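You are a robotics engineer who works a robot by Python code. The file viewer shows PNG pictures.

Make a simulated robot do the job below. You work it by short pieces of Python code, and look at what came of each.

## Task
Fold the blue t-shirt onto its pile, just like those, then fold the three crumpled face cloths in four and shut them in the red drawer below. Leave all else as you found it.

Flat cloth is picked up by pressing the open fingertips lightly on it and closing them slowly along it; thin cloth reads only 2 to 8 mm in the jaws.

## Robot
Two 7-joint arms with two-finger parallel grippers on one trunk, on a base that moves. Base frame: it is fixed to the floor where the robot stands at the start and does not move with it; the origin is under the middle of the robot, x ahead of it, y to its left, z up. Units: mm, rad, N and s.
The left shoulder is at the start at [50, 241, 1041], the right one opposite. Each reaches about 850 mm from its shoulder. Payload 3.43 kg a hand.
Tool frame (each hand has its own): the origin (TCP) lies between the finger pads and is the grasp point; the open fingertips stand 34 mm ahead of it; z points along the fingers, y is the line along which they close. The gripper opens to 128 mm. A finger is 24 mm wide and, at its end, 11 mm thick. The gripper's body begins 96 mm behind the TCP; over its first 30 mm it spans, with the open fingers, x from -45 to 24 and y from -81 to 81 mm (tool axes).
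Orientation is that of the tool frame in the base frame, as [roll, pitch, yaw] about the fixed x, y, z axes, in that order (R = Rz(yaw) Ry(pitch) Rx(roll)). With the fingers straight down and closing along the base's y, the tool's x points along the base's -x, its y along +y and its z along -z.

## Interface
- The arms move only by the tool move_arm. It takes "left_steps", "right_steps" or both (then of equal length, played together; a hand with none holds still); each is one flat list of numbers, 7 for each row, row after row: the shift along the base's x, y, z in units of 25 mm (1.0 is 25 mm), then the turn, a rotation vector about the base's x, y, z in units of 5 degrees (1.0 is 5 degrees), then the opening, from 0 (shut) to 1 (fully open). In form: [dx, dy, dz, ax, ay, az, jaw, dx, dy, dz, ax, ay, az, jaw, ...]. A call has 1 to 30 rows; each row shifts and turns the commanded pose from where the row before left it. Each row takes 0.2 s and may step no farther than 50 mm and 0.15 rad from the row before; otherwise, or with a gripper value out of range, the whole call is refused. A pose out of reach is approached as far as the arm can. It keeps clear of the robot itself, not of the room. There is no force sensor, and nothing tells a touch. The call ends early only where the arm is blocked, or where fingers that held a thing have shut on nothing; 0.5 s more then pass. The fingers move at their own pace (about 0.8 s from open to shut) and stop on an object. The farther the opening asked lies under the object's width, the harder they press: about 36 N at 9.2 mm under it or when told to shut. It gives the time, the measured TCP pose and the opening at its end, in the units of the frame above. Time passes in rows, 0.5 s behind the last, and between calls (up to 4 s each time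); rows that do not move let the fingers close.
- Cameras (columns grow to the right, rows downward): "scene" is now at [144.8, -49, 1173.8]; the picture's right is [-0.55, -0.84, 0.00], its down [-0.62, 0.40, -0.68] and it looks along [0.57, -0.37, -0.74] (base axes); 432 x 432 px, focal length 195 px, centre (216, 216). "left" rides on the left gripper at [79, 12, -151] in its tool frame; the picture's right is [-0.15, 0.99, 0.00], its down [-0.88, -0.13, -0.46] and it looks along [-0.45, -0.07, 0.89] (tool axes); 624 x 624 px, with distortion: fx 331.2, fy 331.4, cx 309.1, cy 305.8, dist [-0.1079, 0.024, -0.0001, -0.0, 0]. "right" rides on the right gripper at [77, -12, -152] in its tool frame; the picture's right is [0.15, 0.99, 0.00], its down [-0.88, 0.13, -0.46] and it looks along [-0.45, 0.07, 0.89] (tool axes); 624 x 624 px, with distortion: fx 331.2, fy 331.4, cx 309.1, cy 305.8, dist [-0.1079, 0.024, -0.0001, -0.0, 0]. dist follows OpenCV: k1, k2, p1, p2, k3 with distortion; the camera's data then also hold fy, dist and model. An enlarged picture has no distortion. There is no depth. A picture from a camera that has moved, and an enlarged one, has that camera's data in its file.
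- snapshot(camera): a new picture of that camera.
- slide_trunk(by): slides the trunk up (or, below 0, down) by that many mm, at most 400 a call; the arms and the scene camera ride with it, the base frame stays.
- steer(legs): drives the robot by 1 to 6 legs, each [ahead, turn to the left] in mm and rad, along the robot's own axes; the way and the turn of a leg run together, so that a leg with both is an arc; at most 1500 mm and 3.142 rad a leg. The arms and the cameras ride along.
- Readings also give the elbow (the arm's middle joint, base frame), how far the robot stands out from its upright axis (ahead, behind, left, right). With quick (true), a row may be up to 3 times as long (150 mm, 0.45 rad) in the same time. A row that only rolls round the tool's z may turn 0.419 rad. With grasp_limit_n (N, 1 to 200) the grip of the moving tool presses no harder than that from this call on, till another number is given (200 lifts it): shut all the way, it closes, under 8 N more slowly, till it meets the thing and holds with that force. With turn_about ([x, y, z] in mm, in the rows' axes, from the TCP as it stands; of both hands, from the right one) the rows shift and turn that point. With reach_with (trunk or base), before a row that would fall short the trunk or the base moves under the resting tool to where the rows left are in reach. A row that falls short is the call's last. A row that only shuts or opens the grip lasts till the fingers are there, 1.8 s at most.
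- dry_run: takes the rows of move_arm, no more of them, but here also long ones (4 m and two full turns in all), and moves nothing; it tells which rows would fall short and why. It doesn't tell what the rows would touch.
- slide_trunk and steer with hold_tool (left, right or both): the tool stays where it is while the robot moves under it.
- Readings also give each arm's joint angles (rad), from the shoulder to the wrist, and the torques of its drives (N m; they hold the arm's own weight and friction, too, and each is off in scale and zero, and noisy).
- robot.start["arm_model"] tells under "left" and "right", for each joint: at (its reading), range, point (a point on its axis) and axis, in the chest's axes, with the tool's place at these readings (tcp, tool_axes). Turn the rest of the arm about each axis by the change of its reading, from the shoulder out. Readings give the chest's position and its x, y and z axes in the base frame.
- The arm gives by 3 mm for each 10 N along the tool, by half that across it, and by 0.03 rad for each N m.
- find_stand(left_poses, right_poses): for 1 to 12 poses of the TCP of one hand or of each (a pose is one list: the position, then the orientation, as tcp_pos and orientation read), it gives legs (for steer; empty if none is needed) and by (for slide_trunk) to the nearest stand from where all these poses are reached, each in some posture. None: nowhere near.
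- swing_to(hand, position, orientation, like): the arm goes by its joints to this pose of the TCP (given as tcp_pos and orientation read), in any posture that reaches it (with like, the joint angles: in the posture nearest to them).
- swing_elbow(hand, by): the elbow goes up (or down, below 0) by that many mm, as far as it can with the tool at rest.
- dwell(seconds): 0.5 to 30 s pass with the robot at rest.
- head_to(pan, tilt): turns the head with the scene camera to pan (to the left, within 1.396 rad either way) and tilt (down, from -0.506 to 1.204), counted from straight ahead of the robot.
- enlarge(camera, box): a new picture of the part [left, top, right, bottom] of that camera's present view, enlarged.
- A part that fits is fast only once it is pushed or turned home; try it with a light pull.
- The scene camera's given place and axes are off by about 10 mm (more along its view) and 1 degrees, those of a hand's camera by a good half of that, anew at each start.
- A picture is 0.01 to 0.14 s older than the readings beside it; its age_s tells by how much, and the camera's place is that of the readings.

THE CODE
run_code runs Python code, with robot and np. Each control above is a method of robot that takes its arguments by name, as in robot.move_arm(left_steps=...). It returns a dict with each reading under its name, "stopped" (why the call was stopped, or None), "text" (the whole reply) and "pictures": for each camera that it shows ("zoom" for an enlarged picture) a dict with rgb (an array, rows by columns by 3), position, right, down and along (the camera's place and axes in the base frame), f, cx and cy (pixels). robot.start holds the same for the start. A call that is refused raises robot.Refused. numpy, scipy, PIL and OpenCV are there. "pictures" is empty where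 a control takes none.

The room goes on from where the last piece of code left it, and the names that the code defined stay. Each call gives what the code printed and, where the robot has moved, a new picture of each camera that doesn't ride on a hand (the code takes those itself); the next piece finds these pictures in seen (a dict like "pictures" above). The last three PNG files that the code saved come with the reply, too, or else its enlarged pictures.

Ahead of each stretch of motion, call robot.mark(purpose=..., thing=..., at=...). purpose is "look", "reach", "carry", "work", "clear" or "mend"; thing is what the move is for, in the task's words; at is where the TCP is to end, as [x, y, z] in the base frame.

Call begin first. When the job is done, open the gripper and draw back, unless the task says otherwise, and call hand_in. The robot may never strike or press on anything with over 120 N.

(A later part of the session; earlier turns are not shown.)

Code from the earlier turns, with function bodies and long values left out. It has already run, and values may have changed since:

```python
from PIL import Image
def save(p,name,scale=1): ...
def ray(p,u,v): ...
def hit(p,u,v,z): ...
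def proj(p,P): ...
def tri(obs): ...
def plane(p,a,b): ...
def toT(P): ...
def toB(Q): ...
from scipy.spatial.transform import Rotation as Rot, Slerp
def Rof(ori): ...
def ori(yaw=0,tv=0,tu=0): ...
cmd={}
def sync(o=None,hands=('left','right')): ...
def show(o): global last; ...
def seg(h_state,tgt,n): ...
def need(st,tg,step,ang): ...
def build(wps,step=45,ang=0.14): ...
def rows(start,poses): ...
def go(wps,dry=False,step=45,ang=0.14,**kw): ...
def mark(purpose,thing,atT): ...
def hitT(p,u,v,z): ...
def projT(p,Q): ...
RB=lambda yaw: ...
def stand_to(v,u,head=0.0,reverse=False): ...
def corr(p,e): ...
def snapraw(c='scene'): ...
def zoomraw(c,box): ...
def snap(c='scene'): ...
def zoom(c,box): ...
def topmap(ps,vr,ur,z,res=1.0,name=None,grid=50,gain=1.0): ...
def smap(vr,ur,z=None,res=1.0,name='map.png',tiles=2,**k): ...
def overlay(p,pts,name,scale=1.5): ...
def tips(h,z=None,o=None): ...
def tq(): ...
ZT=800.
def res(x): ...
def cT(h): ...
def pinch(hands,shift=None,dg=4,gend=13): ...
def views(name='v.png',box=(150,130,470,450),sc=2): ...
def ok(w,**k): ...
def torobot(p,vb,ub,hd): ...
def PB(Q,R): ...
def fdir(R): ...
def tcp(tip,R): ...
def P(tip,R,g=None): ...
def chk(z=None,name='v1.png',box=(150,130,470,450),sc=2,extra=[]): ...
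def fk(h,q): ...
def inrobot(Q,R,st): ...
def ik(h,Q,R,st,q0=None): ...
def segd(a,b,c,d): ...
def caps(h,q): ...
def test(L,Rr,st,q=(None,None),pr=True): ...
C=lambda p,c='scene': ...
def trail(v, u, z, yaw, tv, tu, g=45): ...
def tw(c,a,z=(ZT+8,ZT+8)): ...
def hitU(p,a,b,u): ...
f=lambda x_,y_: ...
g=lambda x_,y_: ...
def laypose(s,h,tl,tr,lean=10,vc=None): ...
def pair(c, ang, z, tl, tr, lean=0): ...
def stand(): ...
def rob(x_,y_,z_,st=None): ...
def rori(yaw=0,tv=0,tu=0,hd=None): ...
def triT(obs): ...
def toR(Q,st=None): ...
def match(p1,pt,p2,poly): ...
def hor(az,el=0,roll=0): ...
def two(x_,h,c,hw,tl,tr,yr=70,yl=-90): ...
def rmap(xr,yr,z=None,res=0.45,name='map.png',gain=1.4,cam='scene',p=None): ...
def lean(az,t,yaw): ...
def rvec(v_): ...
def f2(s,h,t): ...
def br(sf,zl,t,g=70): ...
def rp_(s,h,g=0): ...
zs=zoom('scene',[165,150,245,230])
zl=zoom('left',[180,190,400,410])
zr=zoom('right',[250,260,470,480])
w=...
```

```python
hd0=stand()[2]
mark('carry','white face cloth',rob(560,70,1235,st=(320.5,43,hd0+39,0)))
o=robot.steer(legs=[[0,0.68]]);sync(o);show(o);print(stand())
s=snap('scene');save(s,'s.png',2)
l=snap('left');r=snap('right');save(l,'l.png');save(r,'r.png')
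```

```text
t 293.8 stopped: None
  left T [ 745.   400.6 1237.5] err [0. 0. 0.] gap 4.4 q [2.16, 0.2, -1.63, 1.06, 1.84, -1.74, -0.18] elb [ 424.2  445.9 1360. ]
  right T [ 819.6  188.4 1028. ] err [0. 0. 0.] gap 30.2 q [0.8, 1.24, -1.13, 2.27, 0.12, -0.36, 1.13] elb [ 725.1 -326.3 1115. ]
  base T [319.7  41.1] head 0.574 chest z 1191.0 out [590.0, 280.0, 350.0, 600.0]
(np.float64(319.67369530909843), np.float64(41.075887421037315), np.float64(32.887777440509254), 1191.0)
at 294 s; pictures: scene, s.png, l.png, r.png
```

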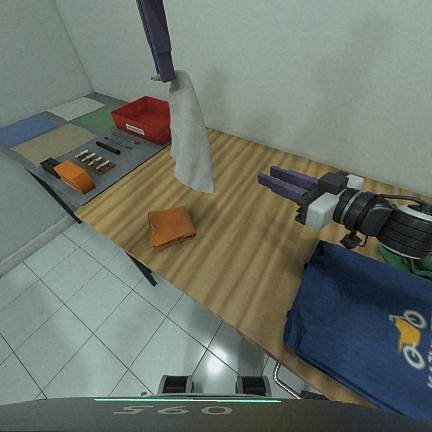

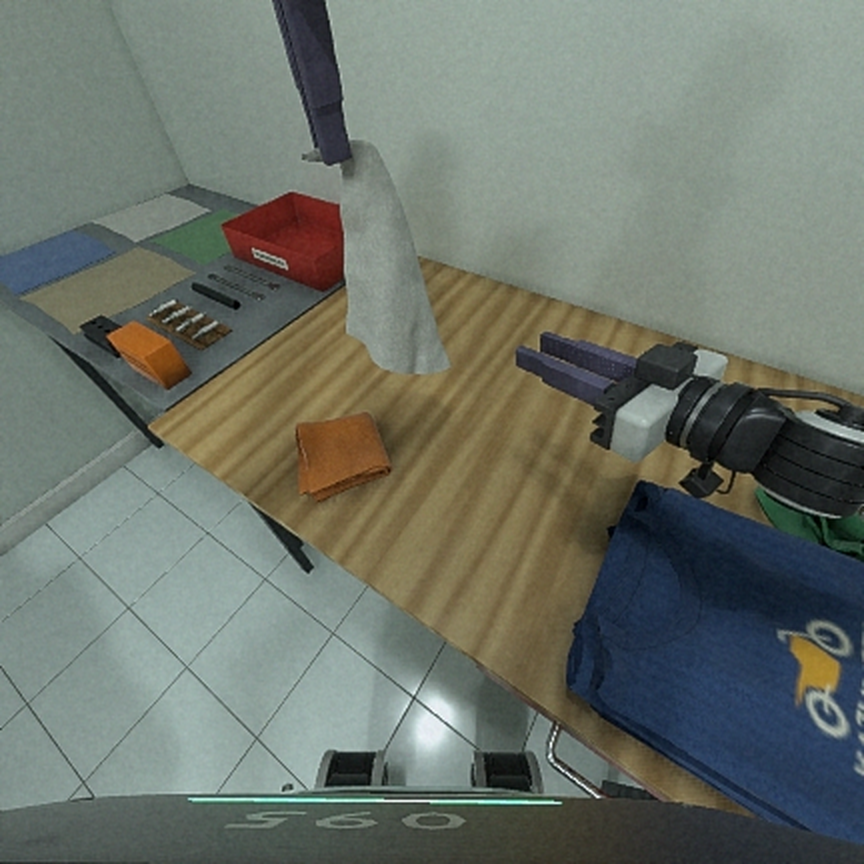

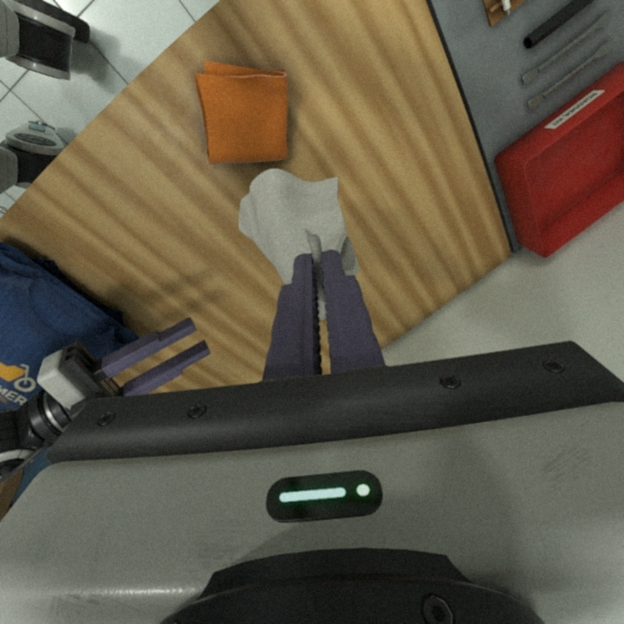

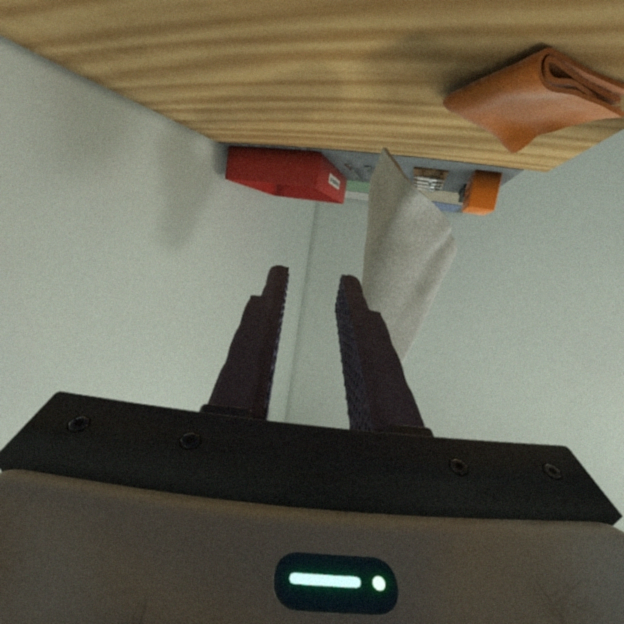

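```python
zs=zoom('scene',[130,60,270,200]);save(zs,'s.png',2)
zl=zoom('left',[210,140,390,320]);save(zl,'l.png',1.4)
zr=zoom('right',[280,130,520,370]);save(zr,'r.png',1.4)
```

```text
at 299 s; pictures: s.png, l.png, r.png
```

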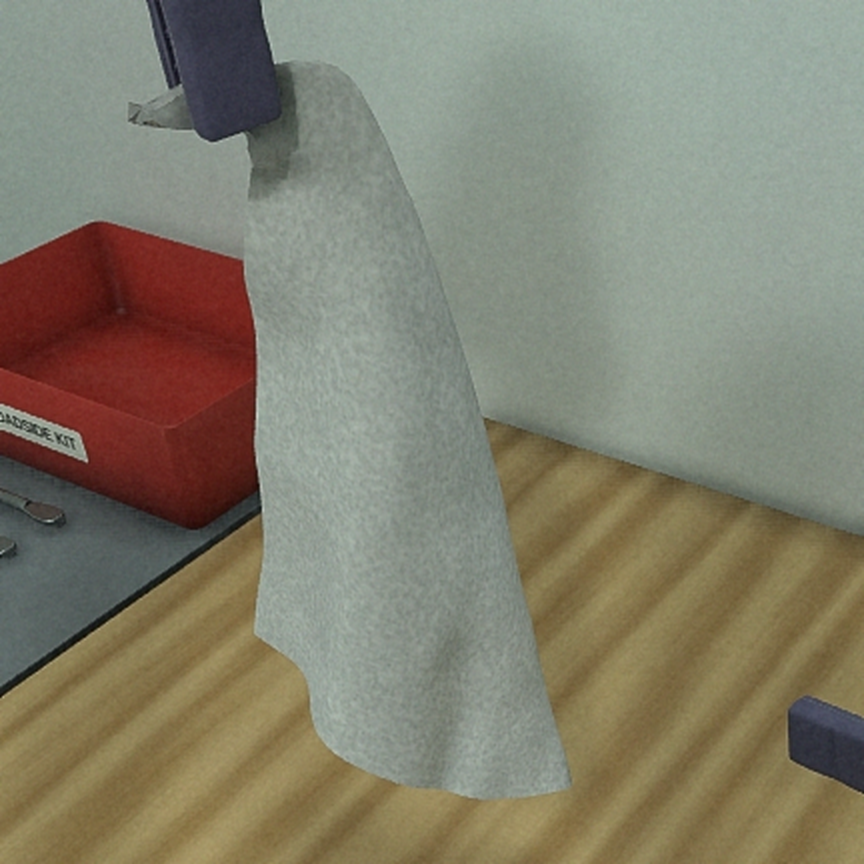

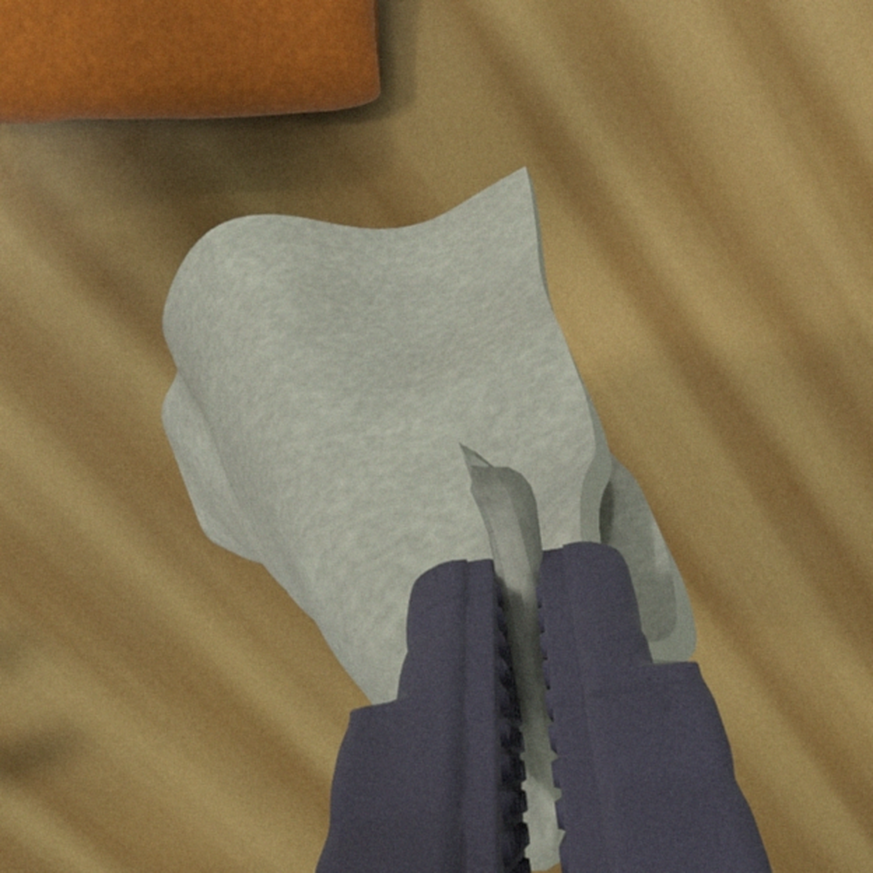

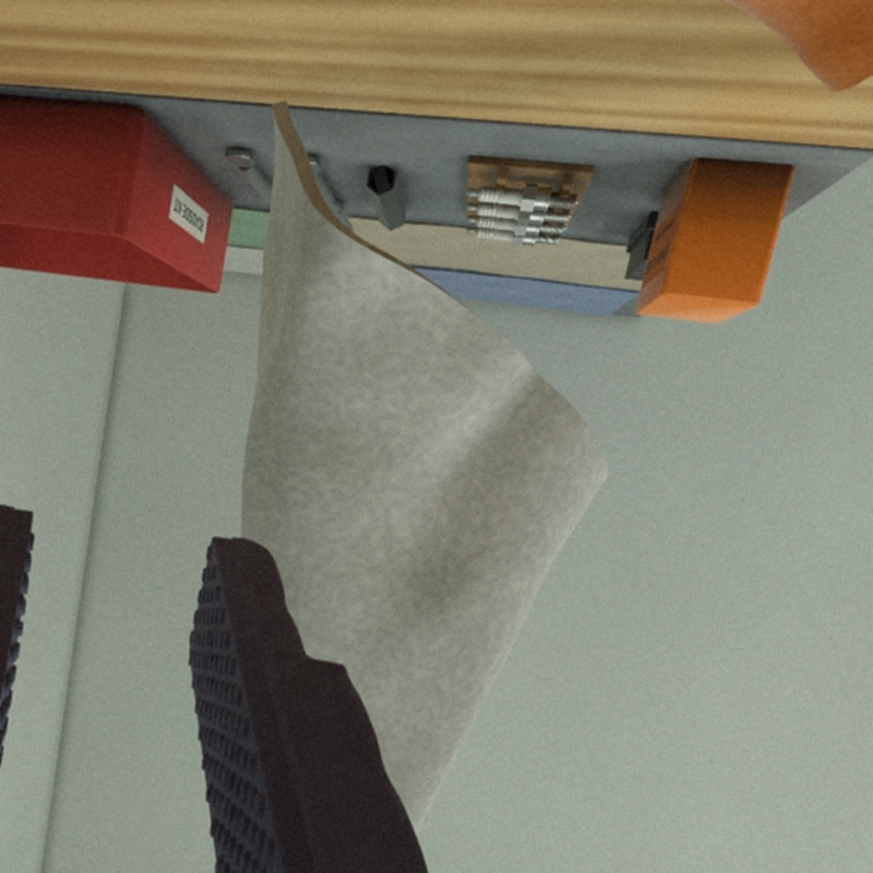

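```python
A,res=triT([(zs,255/2,634/2),(zl,526/1.4,167/1.4)]);print('A',toR(A),res)
D,res=triT([(zs,571/2,787/2),(zr,281/1.4,102/1.4)]);print('D',toR(D),res)
for pt in [(470,198),(400,228),(330,220),(260,214),(200,235),(165,305)]:
    X,res=match(zl,(pt[0]/1.4,pt[1]/1.4),zs,np.array([(255,634),(280,652),(303,675),(312,720),(330,748),(370,772),(420,787),(480,798),(571,787)])/2);print(pt,toR(X),np.round(res,1))
print(toR(cT('left')+34*fdir(cmd['left'][1])))
print(projT(zr,[A])*1.4)
```

```text
A [606.3 112.4 996.7] [1.3, 1.3]
D [602.5 -26.7 906.5] [0.1, 0.1]
(470, 198) [599.8  98.8 985.1] [0. 0.]
(400, 228) [601.8  77.6 923.4] [0. 0.]
(330, 220) [ 563.2   85.5 1007.1] [0. 0.]
(260, 214) [ 543.2   85.  1030. ] [0. 0.]
(200, 235) [539.2  68.2 983.5] [0. 0.]
(165, 305) [537.4  46.6 971.9] [0. 0.]
[ 561.2   71.1 1204.6]
[[476.6 473.4]]
at 299 s; pictures: none, as the robot has not moved
```

```python
w=[dict(left=P(rob(555,60,1200),rori(-165,12),0),right=P(rob(520,-135,1000),hor(55,-8),30),n=14)]
if ok(w):
    mark('carry','white face cloth',rob(555,60,1234))
    o=go(w)
```

```text
14 rows every row is in reach
t 302.1 stopped: None
  left T [ 746.6  389.7 1233.5] err [-0.7  0.7  0.2] gap 4.4 q [2.09, 0.16, -1.51, 1.0, 1.77, -1.82, -2.0] elb [ 439.8  442.9 1345. ]
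  right T [ 827.7  177.3 1003.8] err [-0.7  0.8 -0.9] gap 30.2 q [0.8, 1.25, -1.2, 1.97, 0.07, 0.26, 1.09] elb [ 723.2 -329.4 1117. ]
  base T [319.6  41.2] head 0.574 chest z 1191.4 out [610.0, 280.0, 340.0, 600.0]
at 302 s; pictures: scene
```

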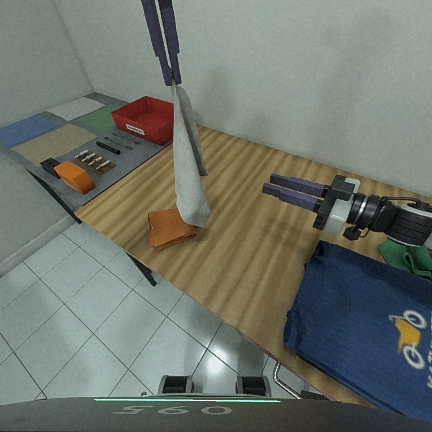

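```python
zs=zoom('scene',[120,65,260,205]);save(zs,'s.png',2)
zl=zoom('left',[200,140,420,360]);save(zl,'l.png',1.4)
zr=zoom('right',[200,120,480,400]);save(zr,'r.png',1.4)
```

```text
at 304 s; pictures: s.png, l.png, r.png
```

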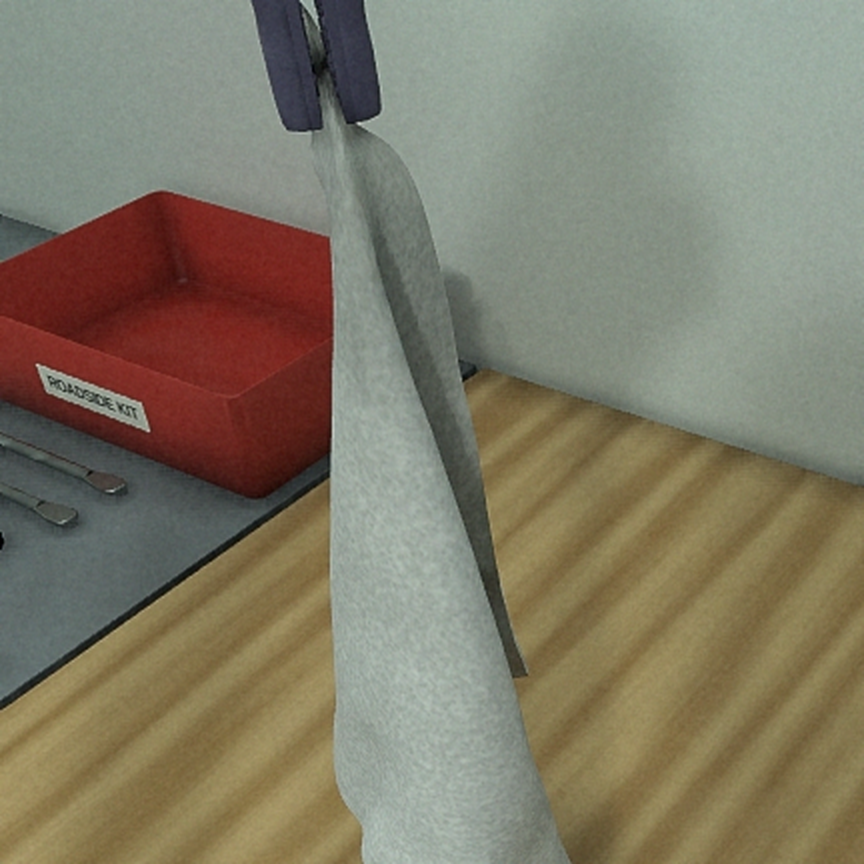

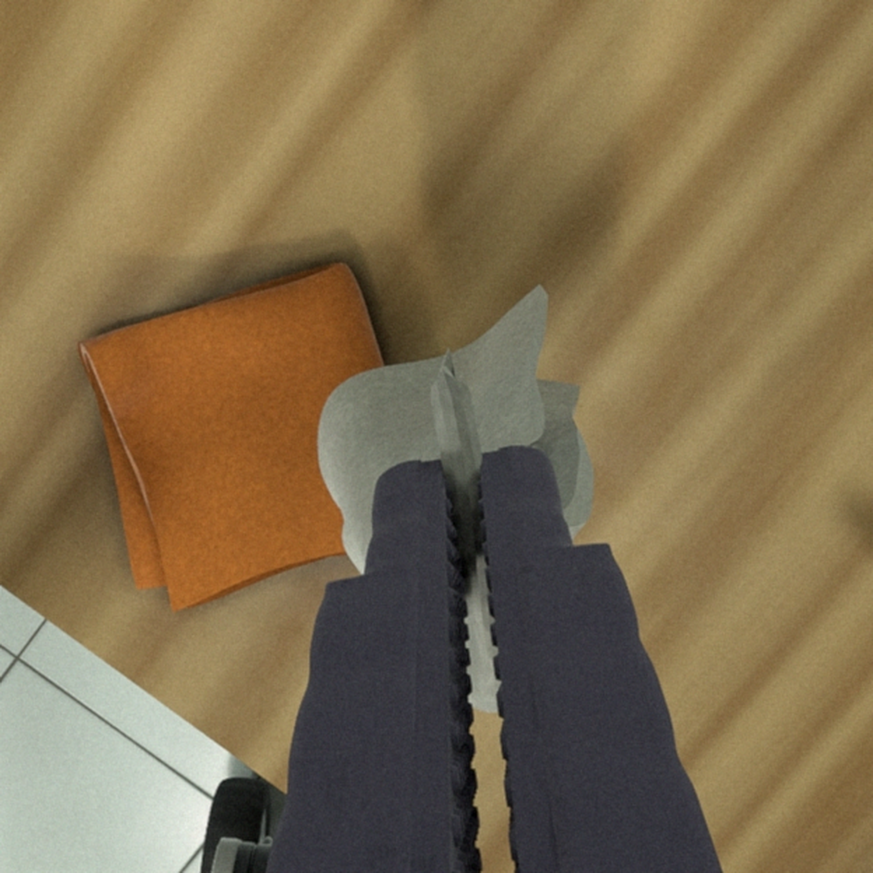

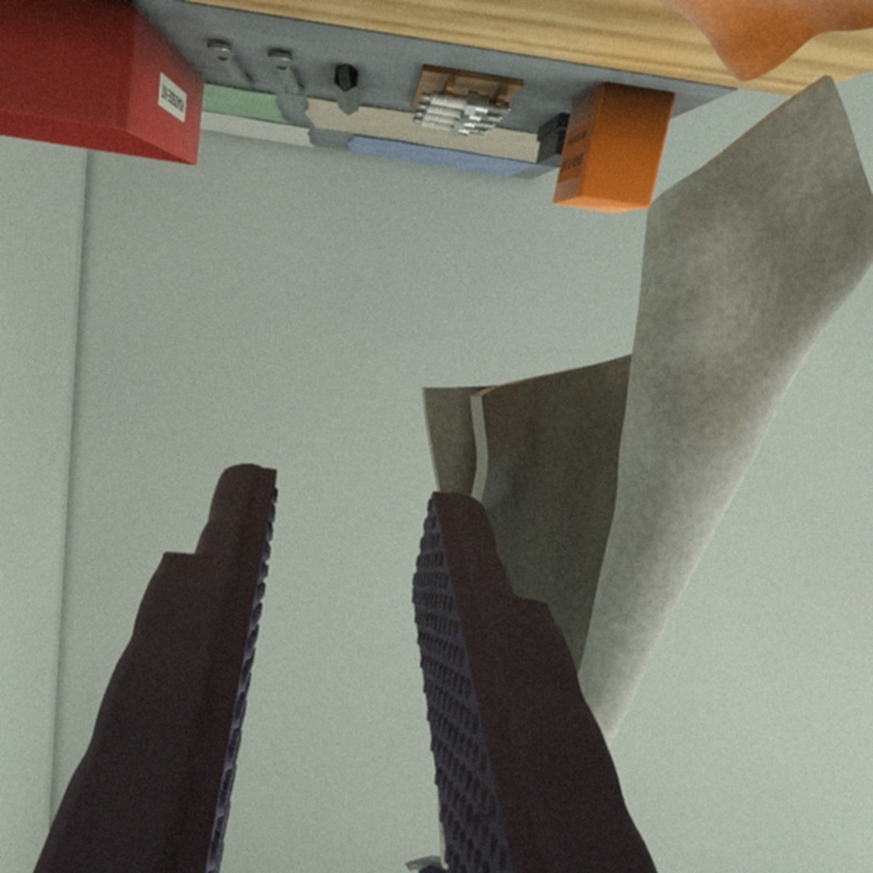

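```python
A,res=triT([(zr,425/1.4,388/1.4),(zl,543/1.4,287/1.4)]);print('A',toR(A),res)
B,res=triT([(zr,475/1.4,395/1.4),(zl,578/1.4,385/1.4)]);print('B',toR(B),res)
print(projT(zs,[A,B])*2)
D,res=match(zr,(828/1.4,77/1.4),zl,np.array([(470,705),(500,712)])/1.4);print(toR(D),res)
z2=zoom('left',[290,190,370,290]);save(z2,'l.png',1.4)
z3=zoom('right',[310,200,430,320]);im=np.clip(255*(z3['rgb']/255.)**.6,0,255).astype(np.uint8);Image.fromarray(im).resize((873,873)).save('r.png')
```

```text
A [599.8  32.7 990.1] [2.5, 2.5]
B [570.9  16.7 986.1] [2.4, 2.4]
[[500.3 622.4]
 [535.  671.9]]
[456.1  11.  889.2] [25.7, 25.7]
at 307 s; pictures: l.png, r.png
```

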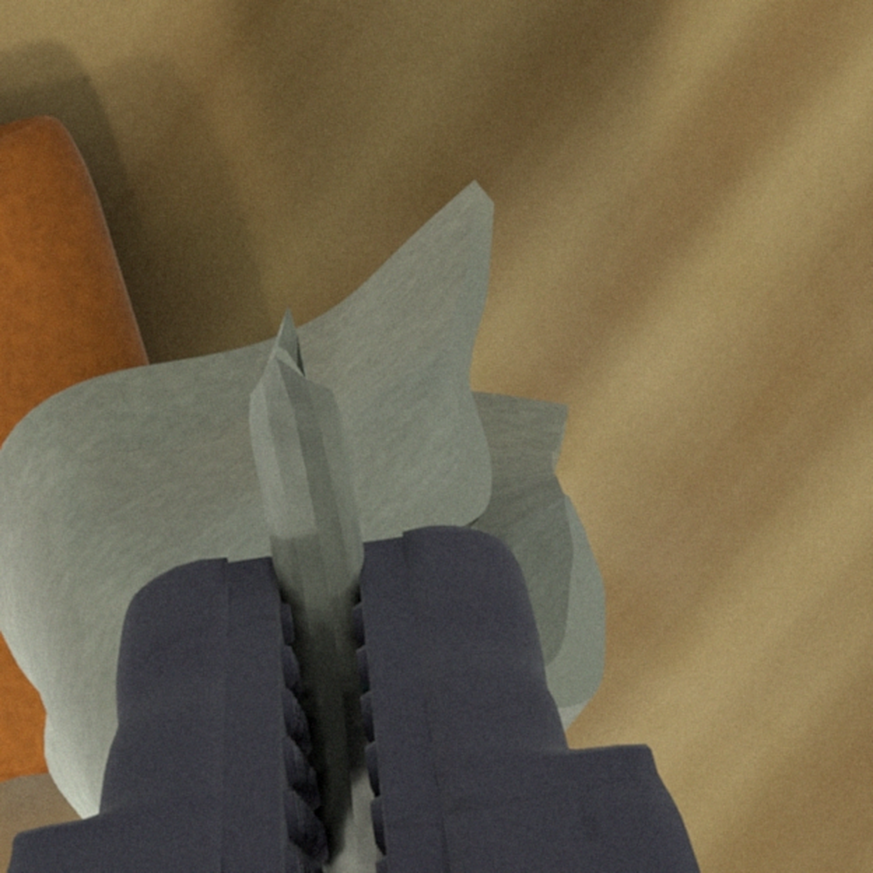

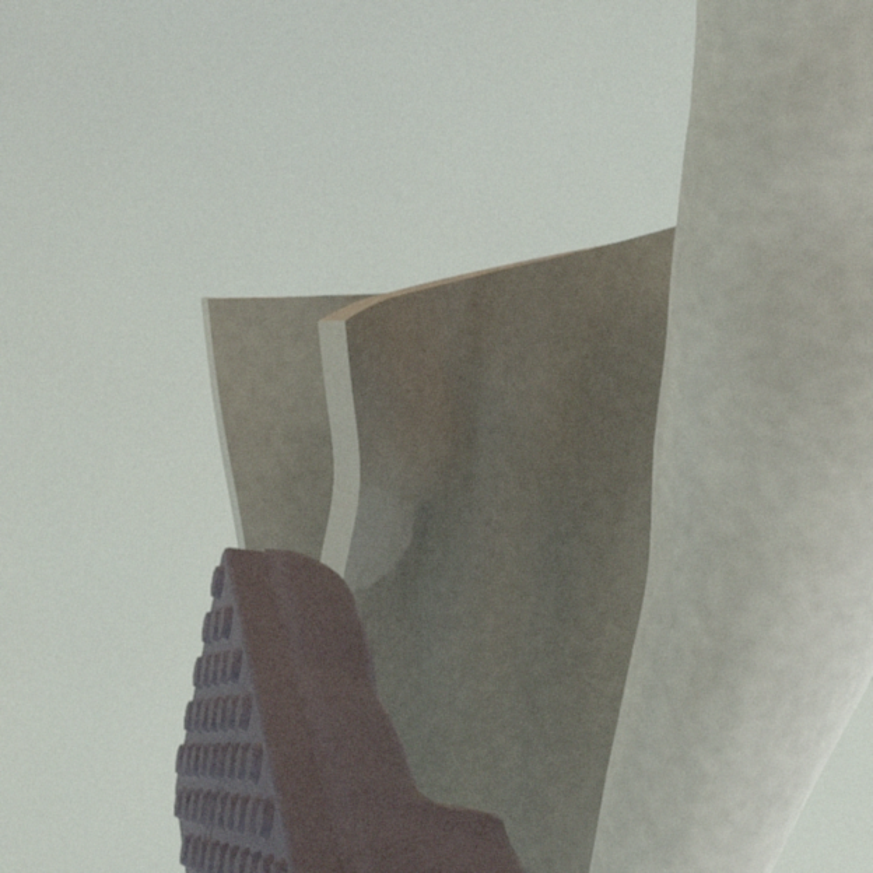

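```python
az=80;d=np.array([np.cos(np.radians(az)),np.sin(np.radians(az)),0])
G=np.array([570,40,999.])
w=[dict(right=P(rob(*(G-58*d)),hor(az,-4),24))]
w2=w+[dict(right=P(rob(*G),hor(az,-4),24))]
if ok(w2):
    mark('reach','white face cloth',rob(*(G-34*d)))
    o=go(w)
    zr=zoom('right',[230,180,410,360]);im=np.clip(255*(zr['rgb']/255.)**.6,0,255).astype(np.uint8);Image.fromarray(im).resize((873,873)).save('r.png')
    zl=zoom('left',[270,170,430,330]);save(zl,'l.png',1.4)
    zs=zoom('scene',[170,130,260,220]);save(zs,'s.png',2)
```

```text
6 rows every row is in reach
t 308.1 stopped: None
  left T [ 746.7  389.2 1233.5] err [-0.5  0.2  0.2] gap 4.4 q [2.09, 0.16, -1.51, 1.0, 1.77, -1.82, -2.0] elb [ 440.2  442.  1345. ]
  right T [ 810.7  299.9 1001. ] err [-1.6  0.3 -0.4] gap 24.2 q [1.13, 0.76, -1.44, 1.38, -0.14, 0.77, 1.31] elb [ 782.8 -181.8 1091. ]
  base T [319.5  41.1] head 0.574 chest z 1191.4 out [610.0, 280.0, 340.0, 500.0]
at 309 s; pictures: scene, r.png, l.png, s.png
```

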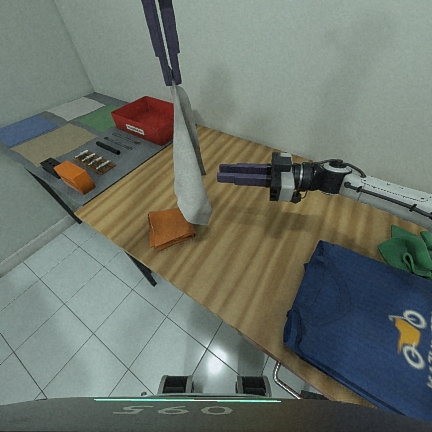

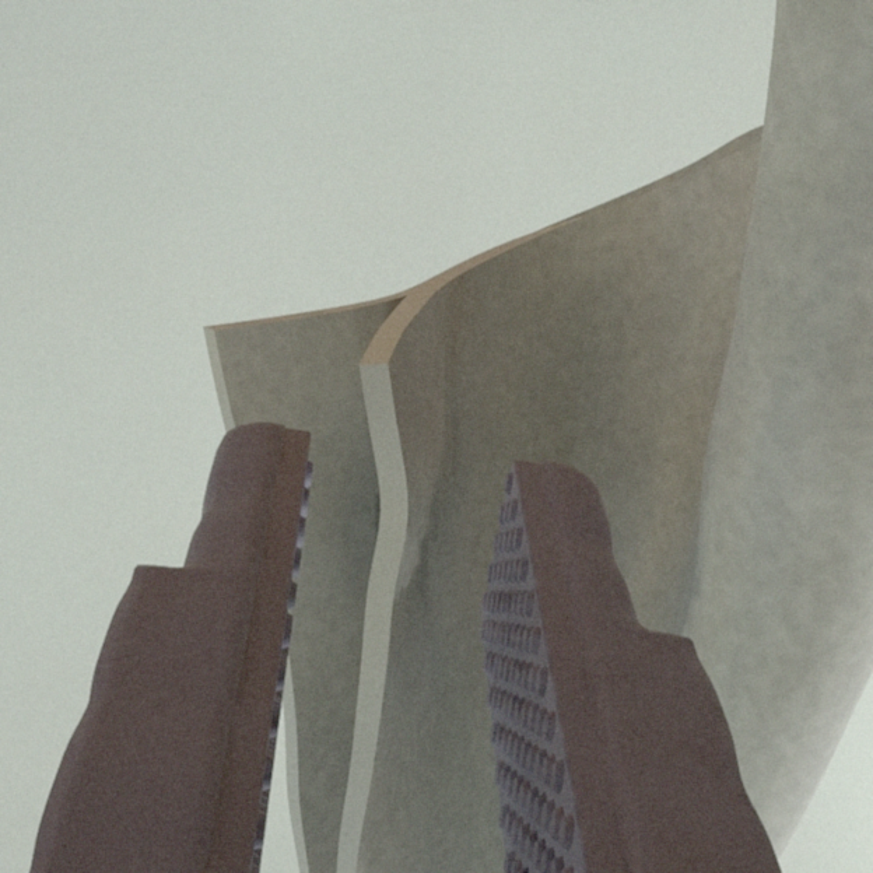

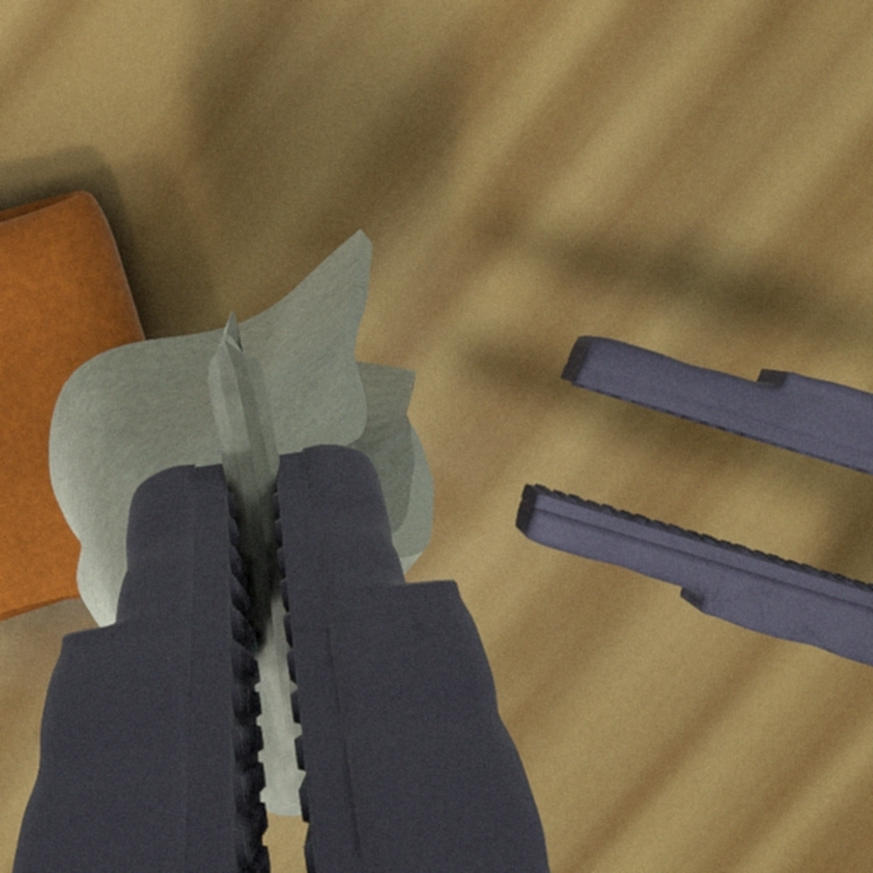

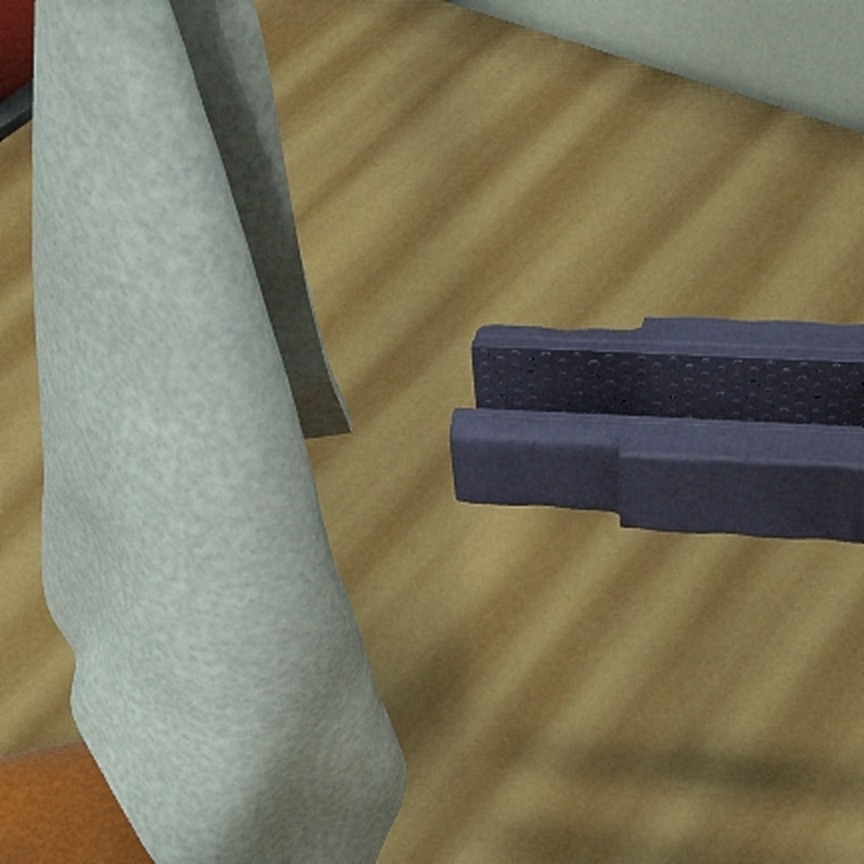

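```python
B,res=triT([(zr,375/1.4,362/1.4),(zl,414/1.4,372/1.4),(zs,351/2,431/2)]);print('B',toR(B),res)
Br=toR(B);G=np.array([Br[0]+1,Br[1]+23,Br[2]+13])
print(G)
mark('reach','white face cloth',rob(*(G-34*d)))
o=go([dict(right=P(rob(*G),hor(az,-4),24),n=3),dict(right=(None,None,0),n=2)])
zr=zoom('right',[230,180,410,360]);im=np.clip(255*(zr['rgb']/255.)**.6,0,255).astype(np.uint8);Image.fromarray(im).resize((873,873)).save('r.png')
zl=zoom('left',[270,170,430,330]);save(zl,'l.png',1.4)
```

```text
B [570.   15.8 984.8] [0.6, 1.2, 1.6]
[571.   38.8 997.8]
t 310.6 stopped: None
  left T [ 746.6  389.5 1233.4] err [-0.6  0.5  0.1] gap 4.4 q [2.09, 0.16, -1.51, 1.0, 1.77, -1.82, -2.0] elb [ 440.2  442.  1345. ]
  right T [789.7 353.5 999.9] err [-1.5  1.  -0.3] gap 2.9 q [1.14, 0.62, -1.45, 1.33, -0.16, 0.68, 1.32] elb [ 784.8 -139.4 1084. ]
  base T [319.6  41.2] head 0.574 chest z 1191.4 out [610.0, 280.0, 340.0, 470.0]
at 311 s; pictures: scene, r.png, l.png
```

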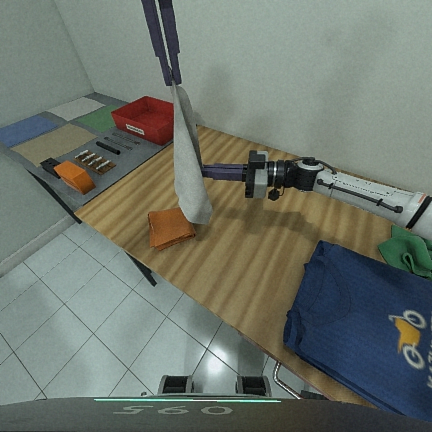

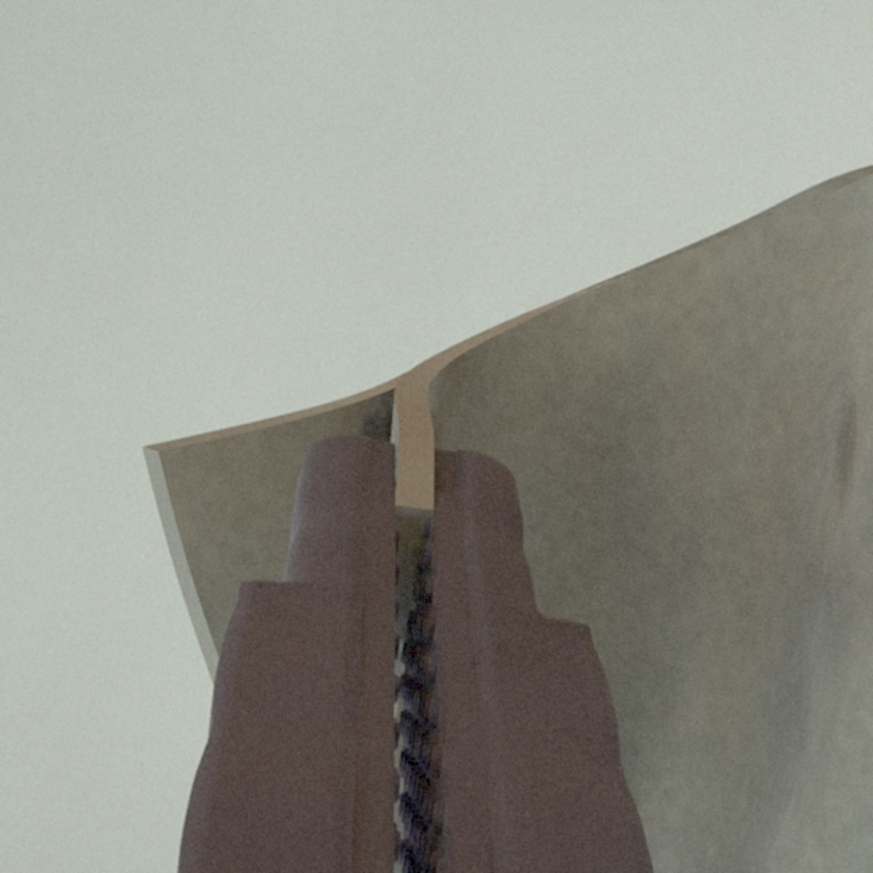

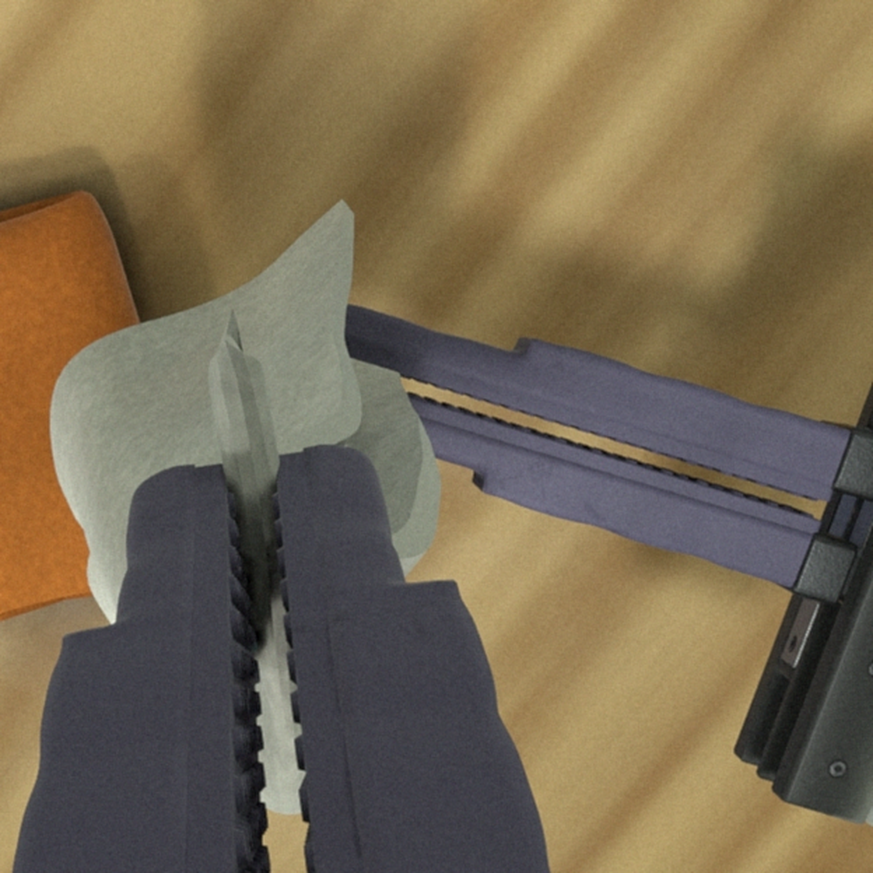

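```python
from scipy.spatial.transform import Slerp
def tipR(h): return toR(cT(h)+34*fdir(cmd[h][1]))
def sl(R0,R1,t): return Slerp([0,1],Rot.concatenate([R0,R1]))(t)
def spread(Lt,Rt,RL,RR,n=6):
    L0,R0=tipR('left'),tipR('right');m0=(L0+R0)/2;m1=(np.array(Lt)+Rt)/2;d0=L0-R0;d1=np.array(Lt,float)-Rt;w=[]
    for k in range(1,n+1):
        t=k/n;d=d0*(1-t)+d1*t;ln=np.linalg.norm(d0)*(1-t)+np.linalg.norm(d1)*t-8*np.sin(np.pi*t);d=d/np.linalg.norm(d)*ln
        m=m0*(1-t)+m1*t
        w.append(dict(left=P(rob(*(m+d/2)),sl(cmd['left'][1],RL,t),0),right=P(rob(*(m-d/2)),sl(cmd['right'][1],RR,t),0),n=2))
    return w
c=-78;hw=97
w=spread([400,c+hw,ZT+275],[400,c-hw,ZT+275],rori(-100,0),rori(80,0),7)
if ok(w):
    mark('work','white face cloth',rob(400,c-hw,ZT+309))
    o=go(w)
```

```text
14 rows every row is in reach
t 314.5 stopped: None
  left T [ 644.1  275.3 1109.4] err [-1.1  0.9  0.4] gap 4.4 q [2.02, 0.29, -1.61, 1.66, 2.01, -1.62, -0.36] elb [ 422.2  477.8 1322. ]
  right T [ 749.5  111.7 1109. ] err [-1.1  0.3  0. ] gap 2.9 q [2.55, 0.59, -2.29, 1.9, -0.84, 1.32, 2.67] elb [ 713.4 -180.7 1405. ]
  base T [319.6  41.2] head 0.574 chest z 1190.8 out [470.0, 280.0, 360.0, 470.0]
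at 314 s; pictures: scene
```

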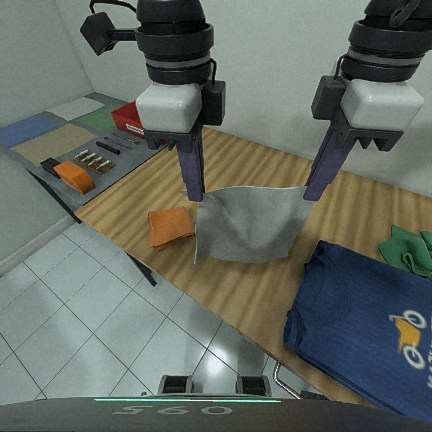

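```python
s=snap('scene');save(s,'s.png',2)
l=snap('left');r=snap('right');save(l,'l.png');save(r,'r.png')
```

```text
at 316 s; pictures: s.png, l.png, r.png
```

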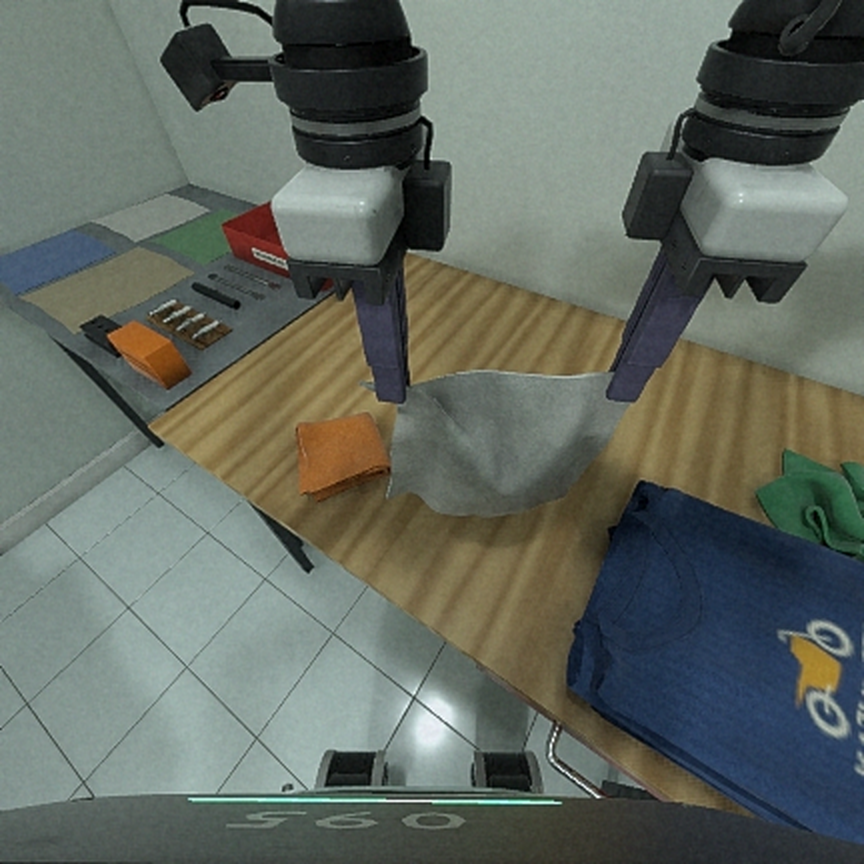

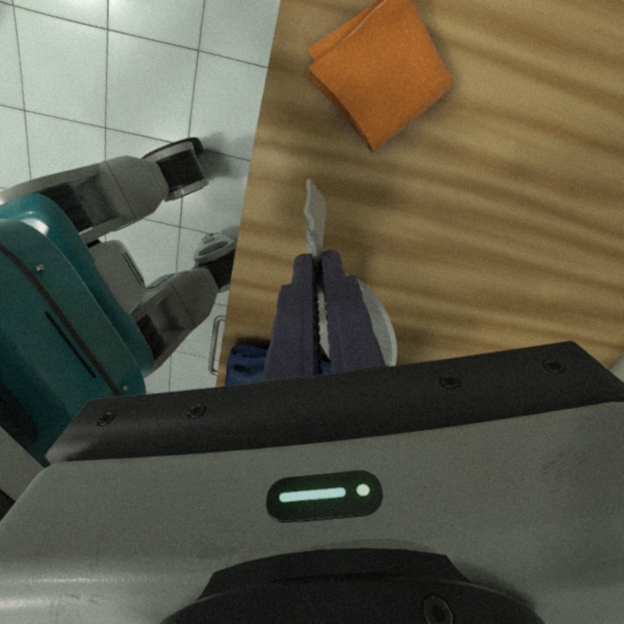

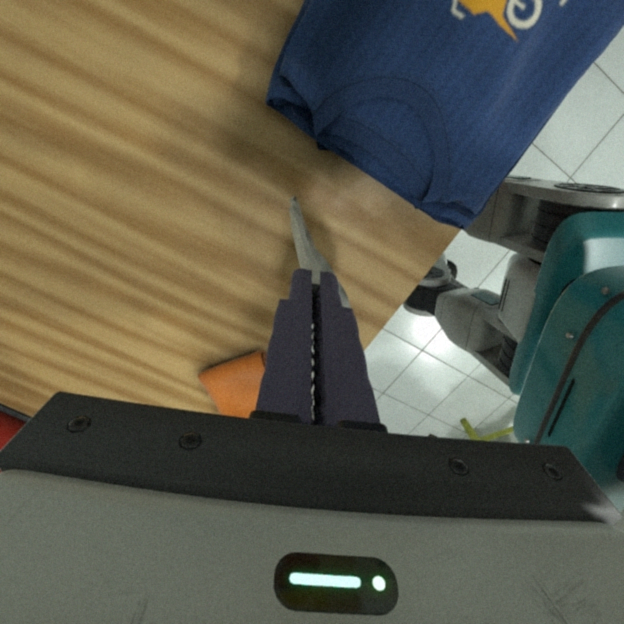

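```python
for px in [(373,150),(453,80),(309,68)]: print(toR(hitT(l,*px,ZT+12)))
for px in [(270,103),(460,227)]: print('pile',toR(hitT(r,*px,ZT+60)))
c=-82;hw=101
w=[two(378,238,c,hw,0,0,80,-100),two(404,186,c,hw,3,3,80,-100),two(461,130,c,hw,8,8,80,-100),two(531,70,c,hw,14,14,80,-100),two(592,30,c,hw,20,20,80,-100)]
print(ok(w))
```

```text
[492.8  55.  812. ]
[606.5 104.4 812. ]
[444.3 167.7 812. ]
pile [ 444.2 -296.2  860. ]
pile [ 218.9 -157.6  860. ]
10 rows every row is in reach
True
at 319 s; pictures: scene
```

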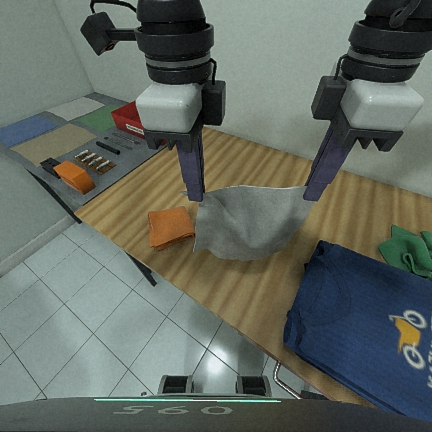

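```python
c=-99;hw=101
w=[two(382,238,c,hw,0,0,80,-100),two(408,186,c,hw,3,3,80,-100),two(465,130,c,hw,8,8,80,-100),two(535,70,c,hw,14,14,80,-100),two(592,30,c,hw,20,20,80,-100)]
if ok(w,step=35):
    mark('work','white face cloth',rob(580,c-hw,ZT+62))
    o=go(w,step=35)
    m,p=rmap((300,680),(-290,110),name='map.png')
    s=snap('scene');save(s,'s.png',2)
    views('v.png',(60,60,560,460),1.2)
```

```text
12 rows every row is in reach
t 321.7 stopped: None
  left T [804.9 359.1 862.1] err [-1.   1.1  0.2] gap 4.3 q [1.6, 0.08, -1.99, 1.24, 1.38, -1.06, -0.46] elb [ 487.8  445.5 1192. ]
  right T [914.8 189.6 861.1] err [-0.8  1.3 -0.8] gap 2.8 q [1.7, 0.58, -2.12, 1.54, -1.78, 0.92, 2.83] elb [ 802.4 -119.7 1216. ]
  base T [319.6  41.2] head 0.574 chest z 1191.2 out [610.0, 280.0, 320.0, 470.0]
at 322 s; pictures: scene, map.png, s.png, v.png
```

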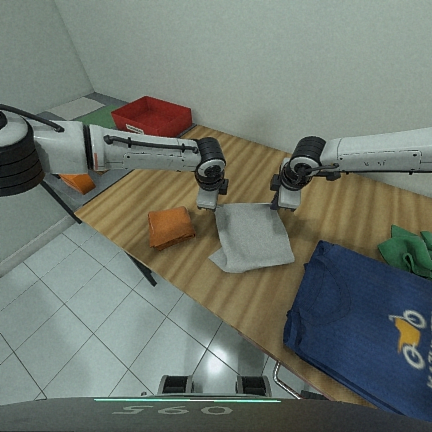

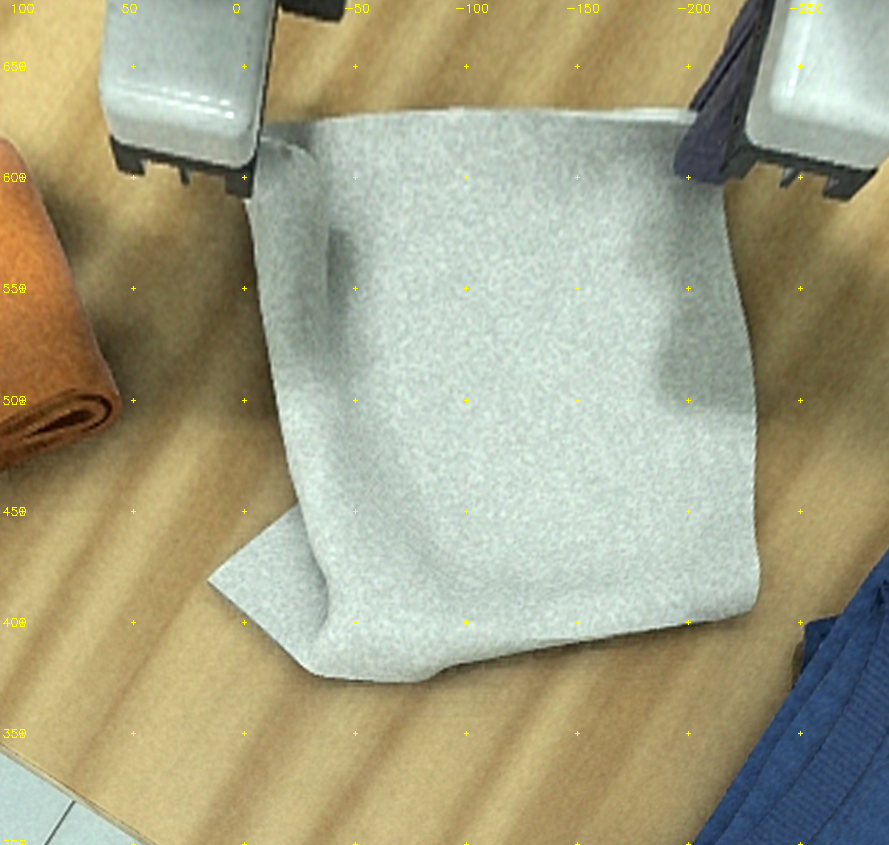

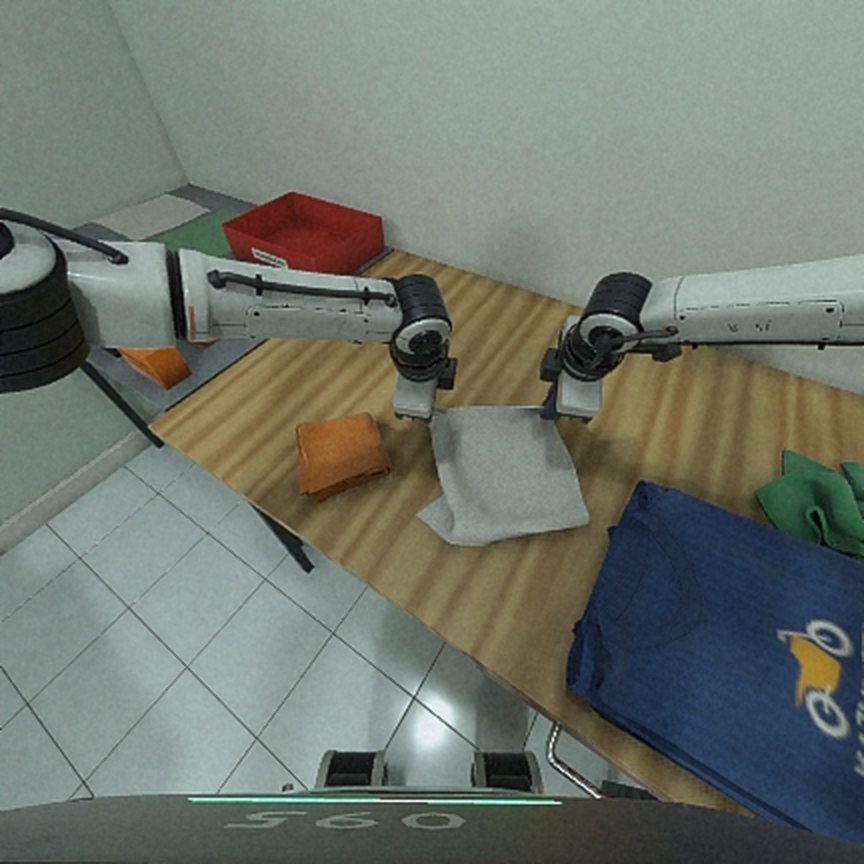

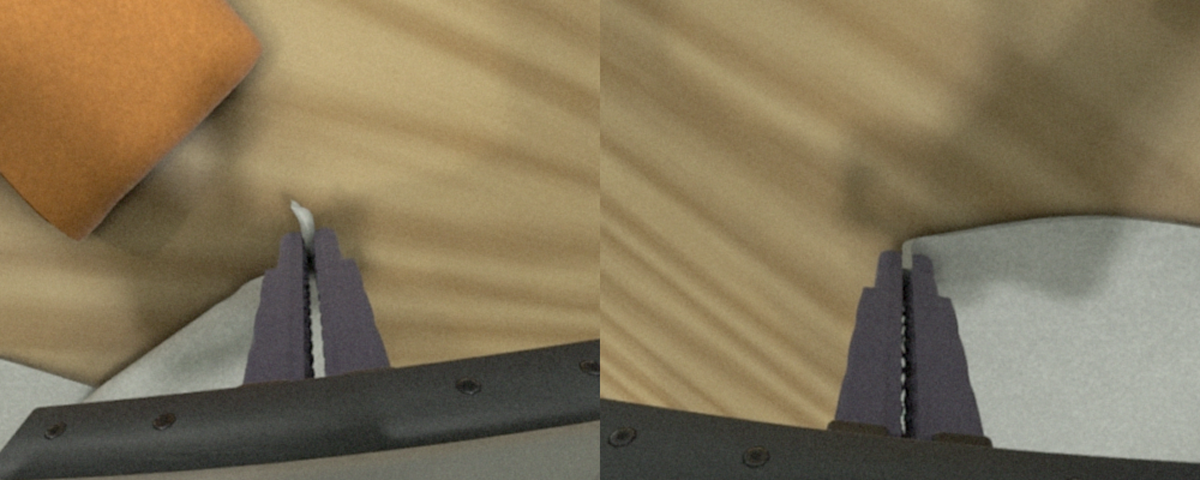

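```python
w=[two(635,30,-122,100,23,23,80,-122),two(678,26,-142,100,27,27,76,-138)]
if ok(w,step=20):
    mark('mend','white face cloth',rob(663,-242,ZT+56))
    o=go(w,step=20)
    m,p=rmap((360,740),(-330,70),name='map.png')
    views('v.png',(60,60,560,460),1.2)
```

```text
6 rows every row is in reach
t 323.5 stopped: None
  left T [898.1 367.3 856.8] err [-0.8  1.6  0.5] gap 4.3 q [1.47, -0.21, -1.96, 0.64, 1.4, -0.98, -1.39] elb [ 525.   363.5 1152. ]
  right T [1006.8  198.5  855.8] err [-0.6  0.8 -0.5] gap 2.8 q [1.6, 0.55, -2.06, 1.24, -1.77, 0.78, 2.68] elb [ 802.9 -108.5 1190. ]
  base T [319.6  41.2] head 0.574 chest z 1191.2 out [690.0, 280.0, 300.0, 460.0]
at 324 s; pictures: scene, map.png, v.png
```

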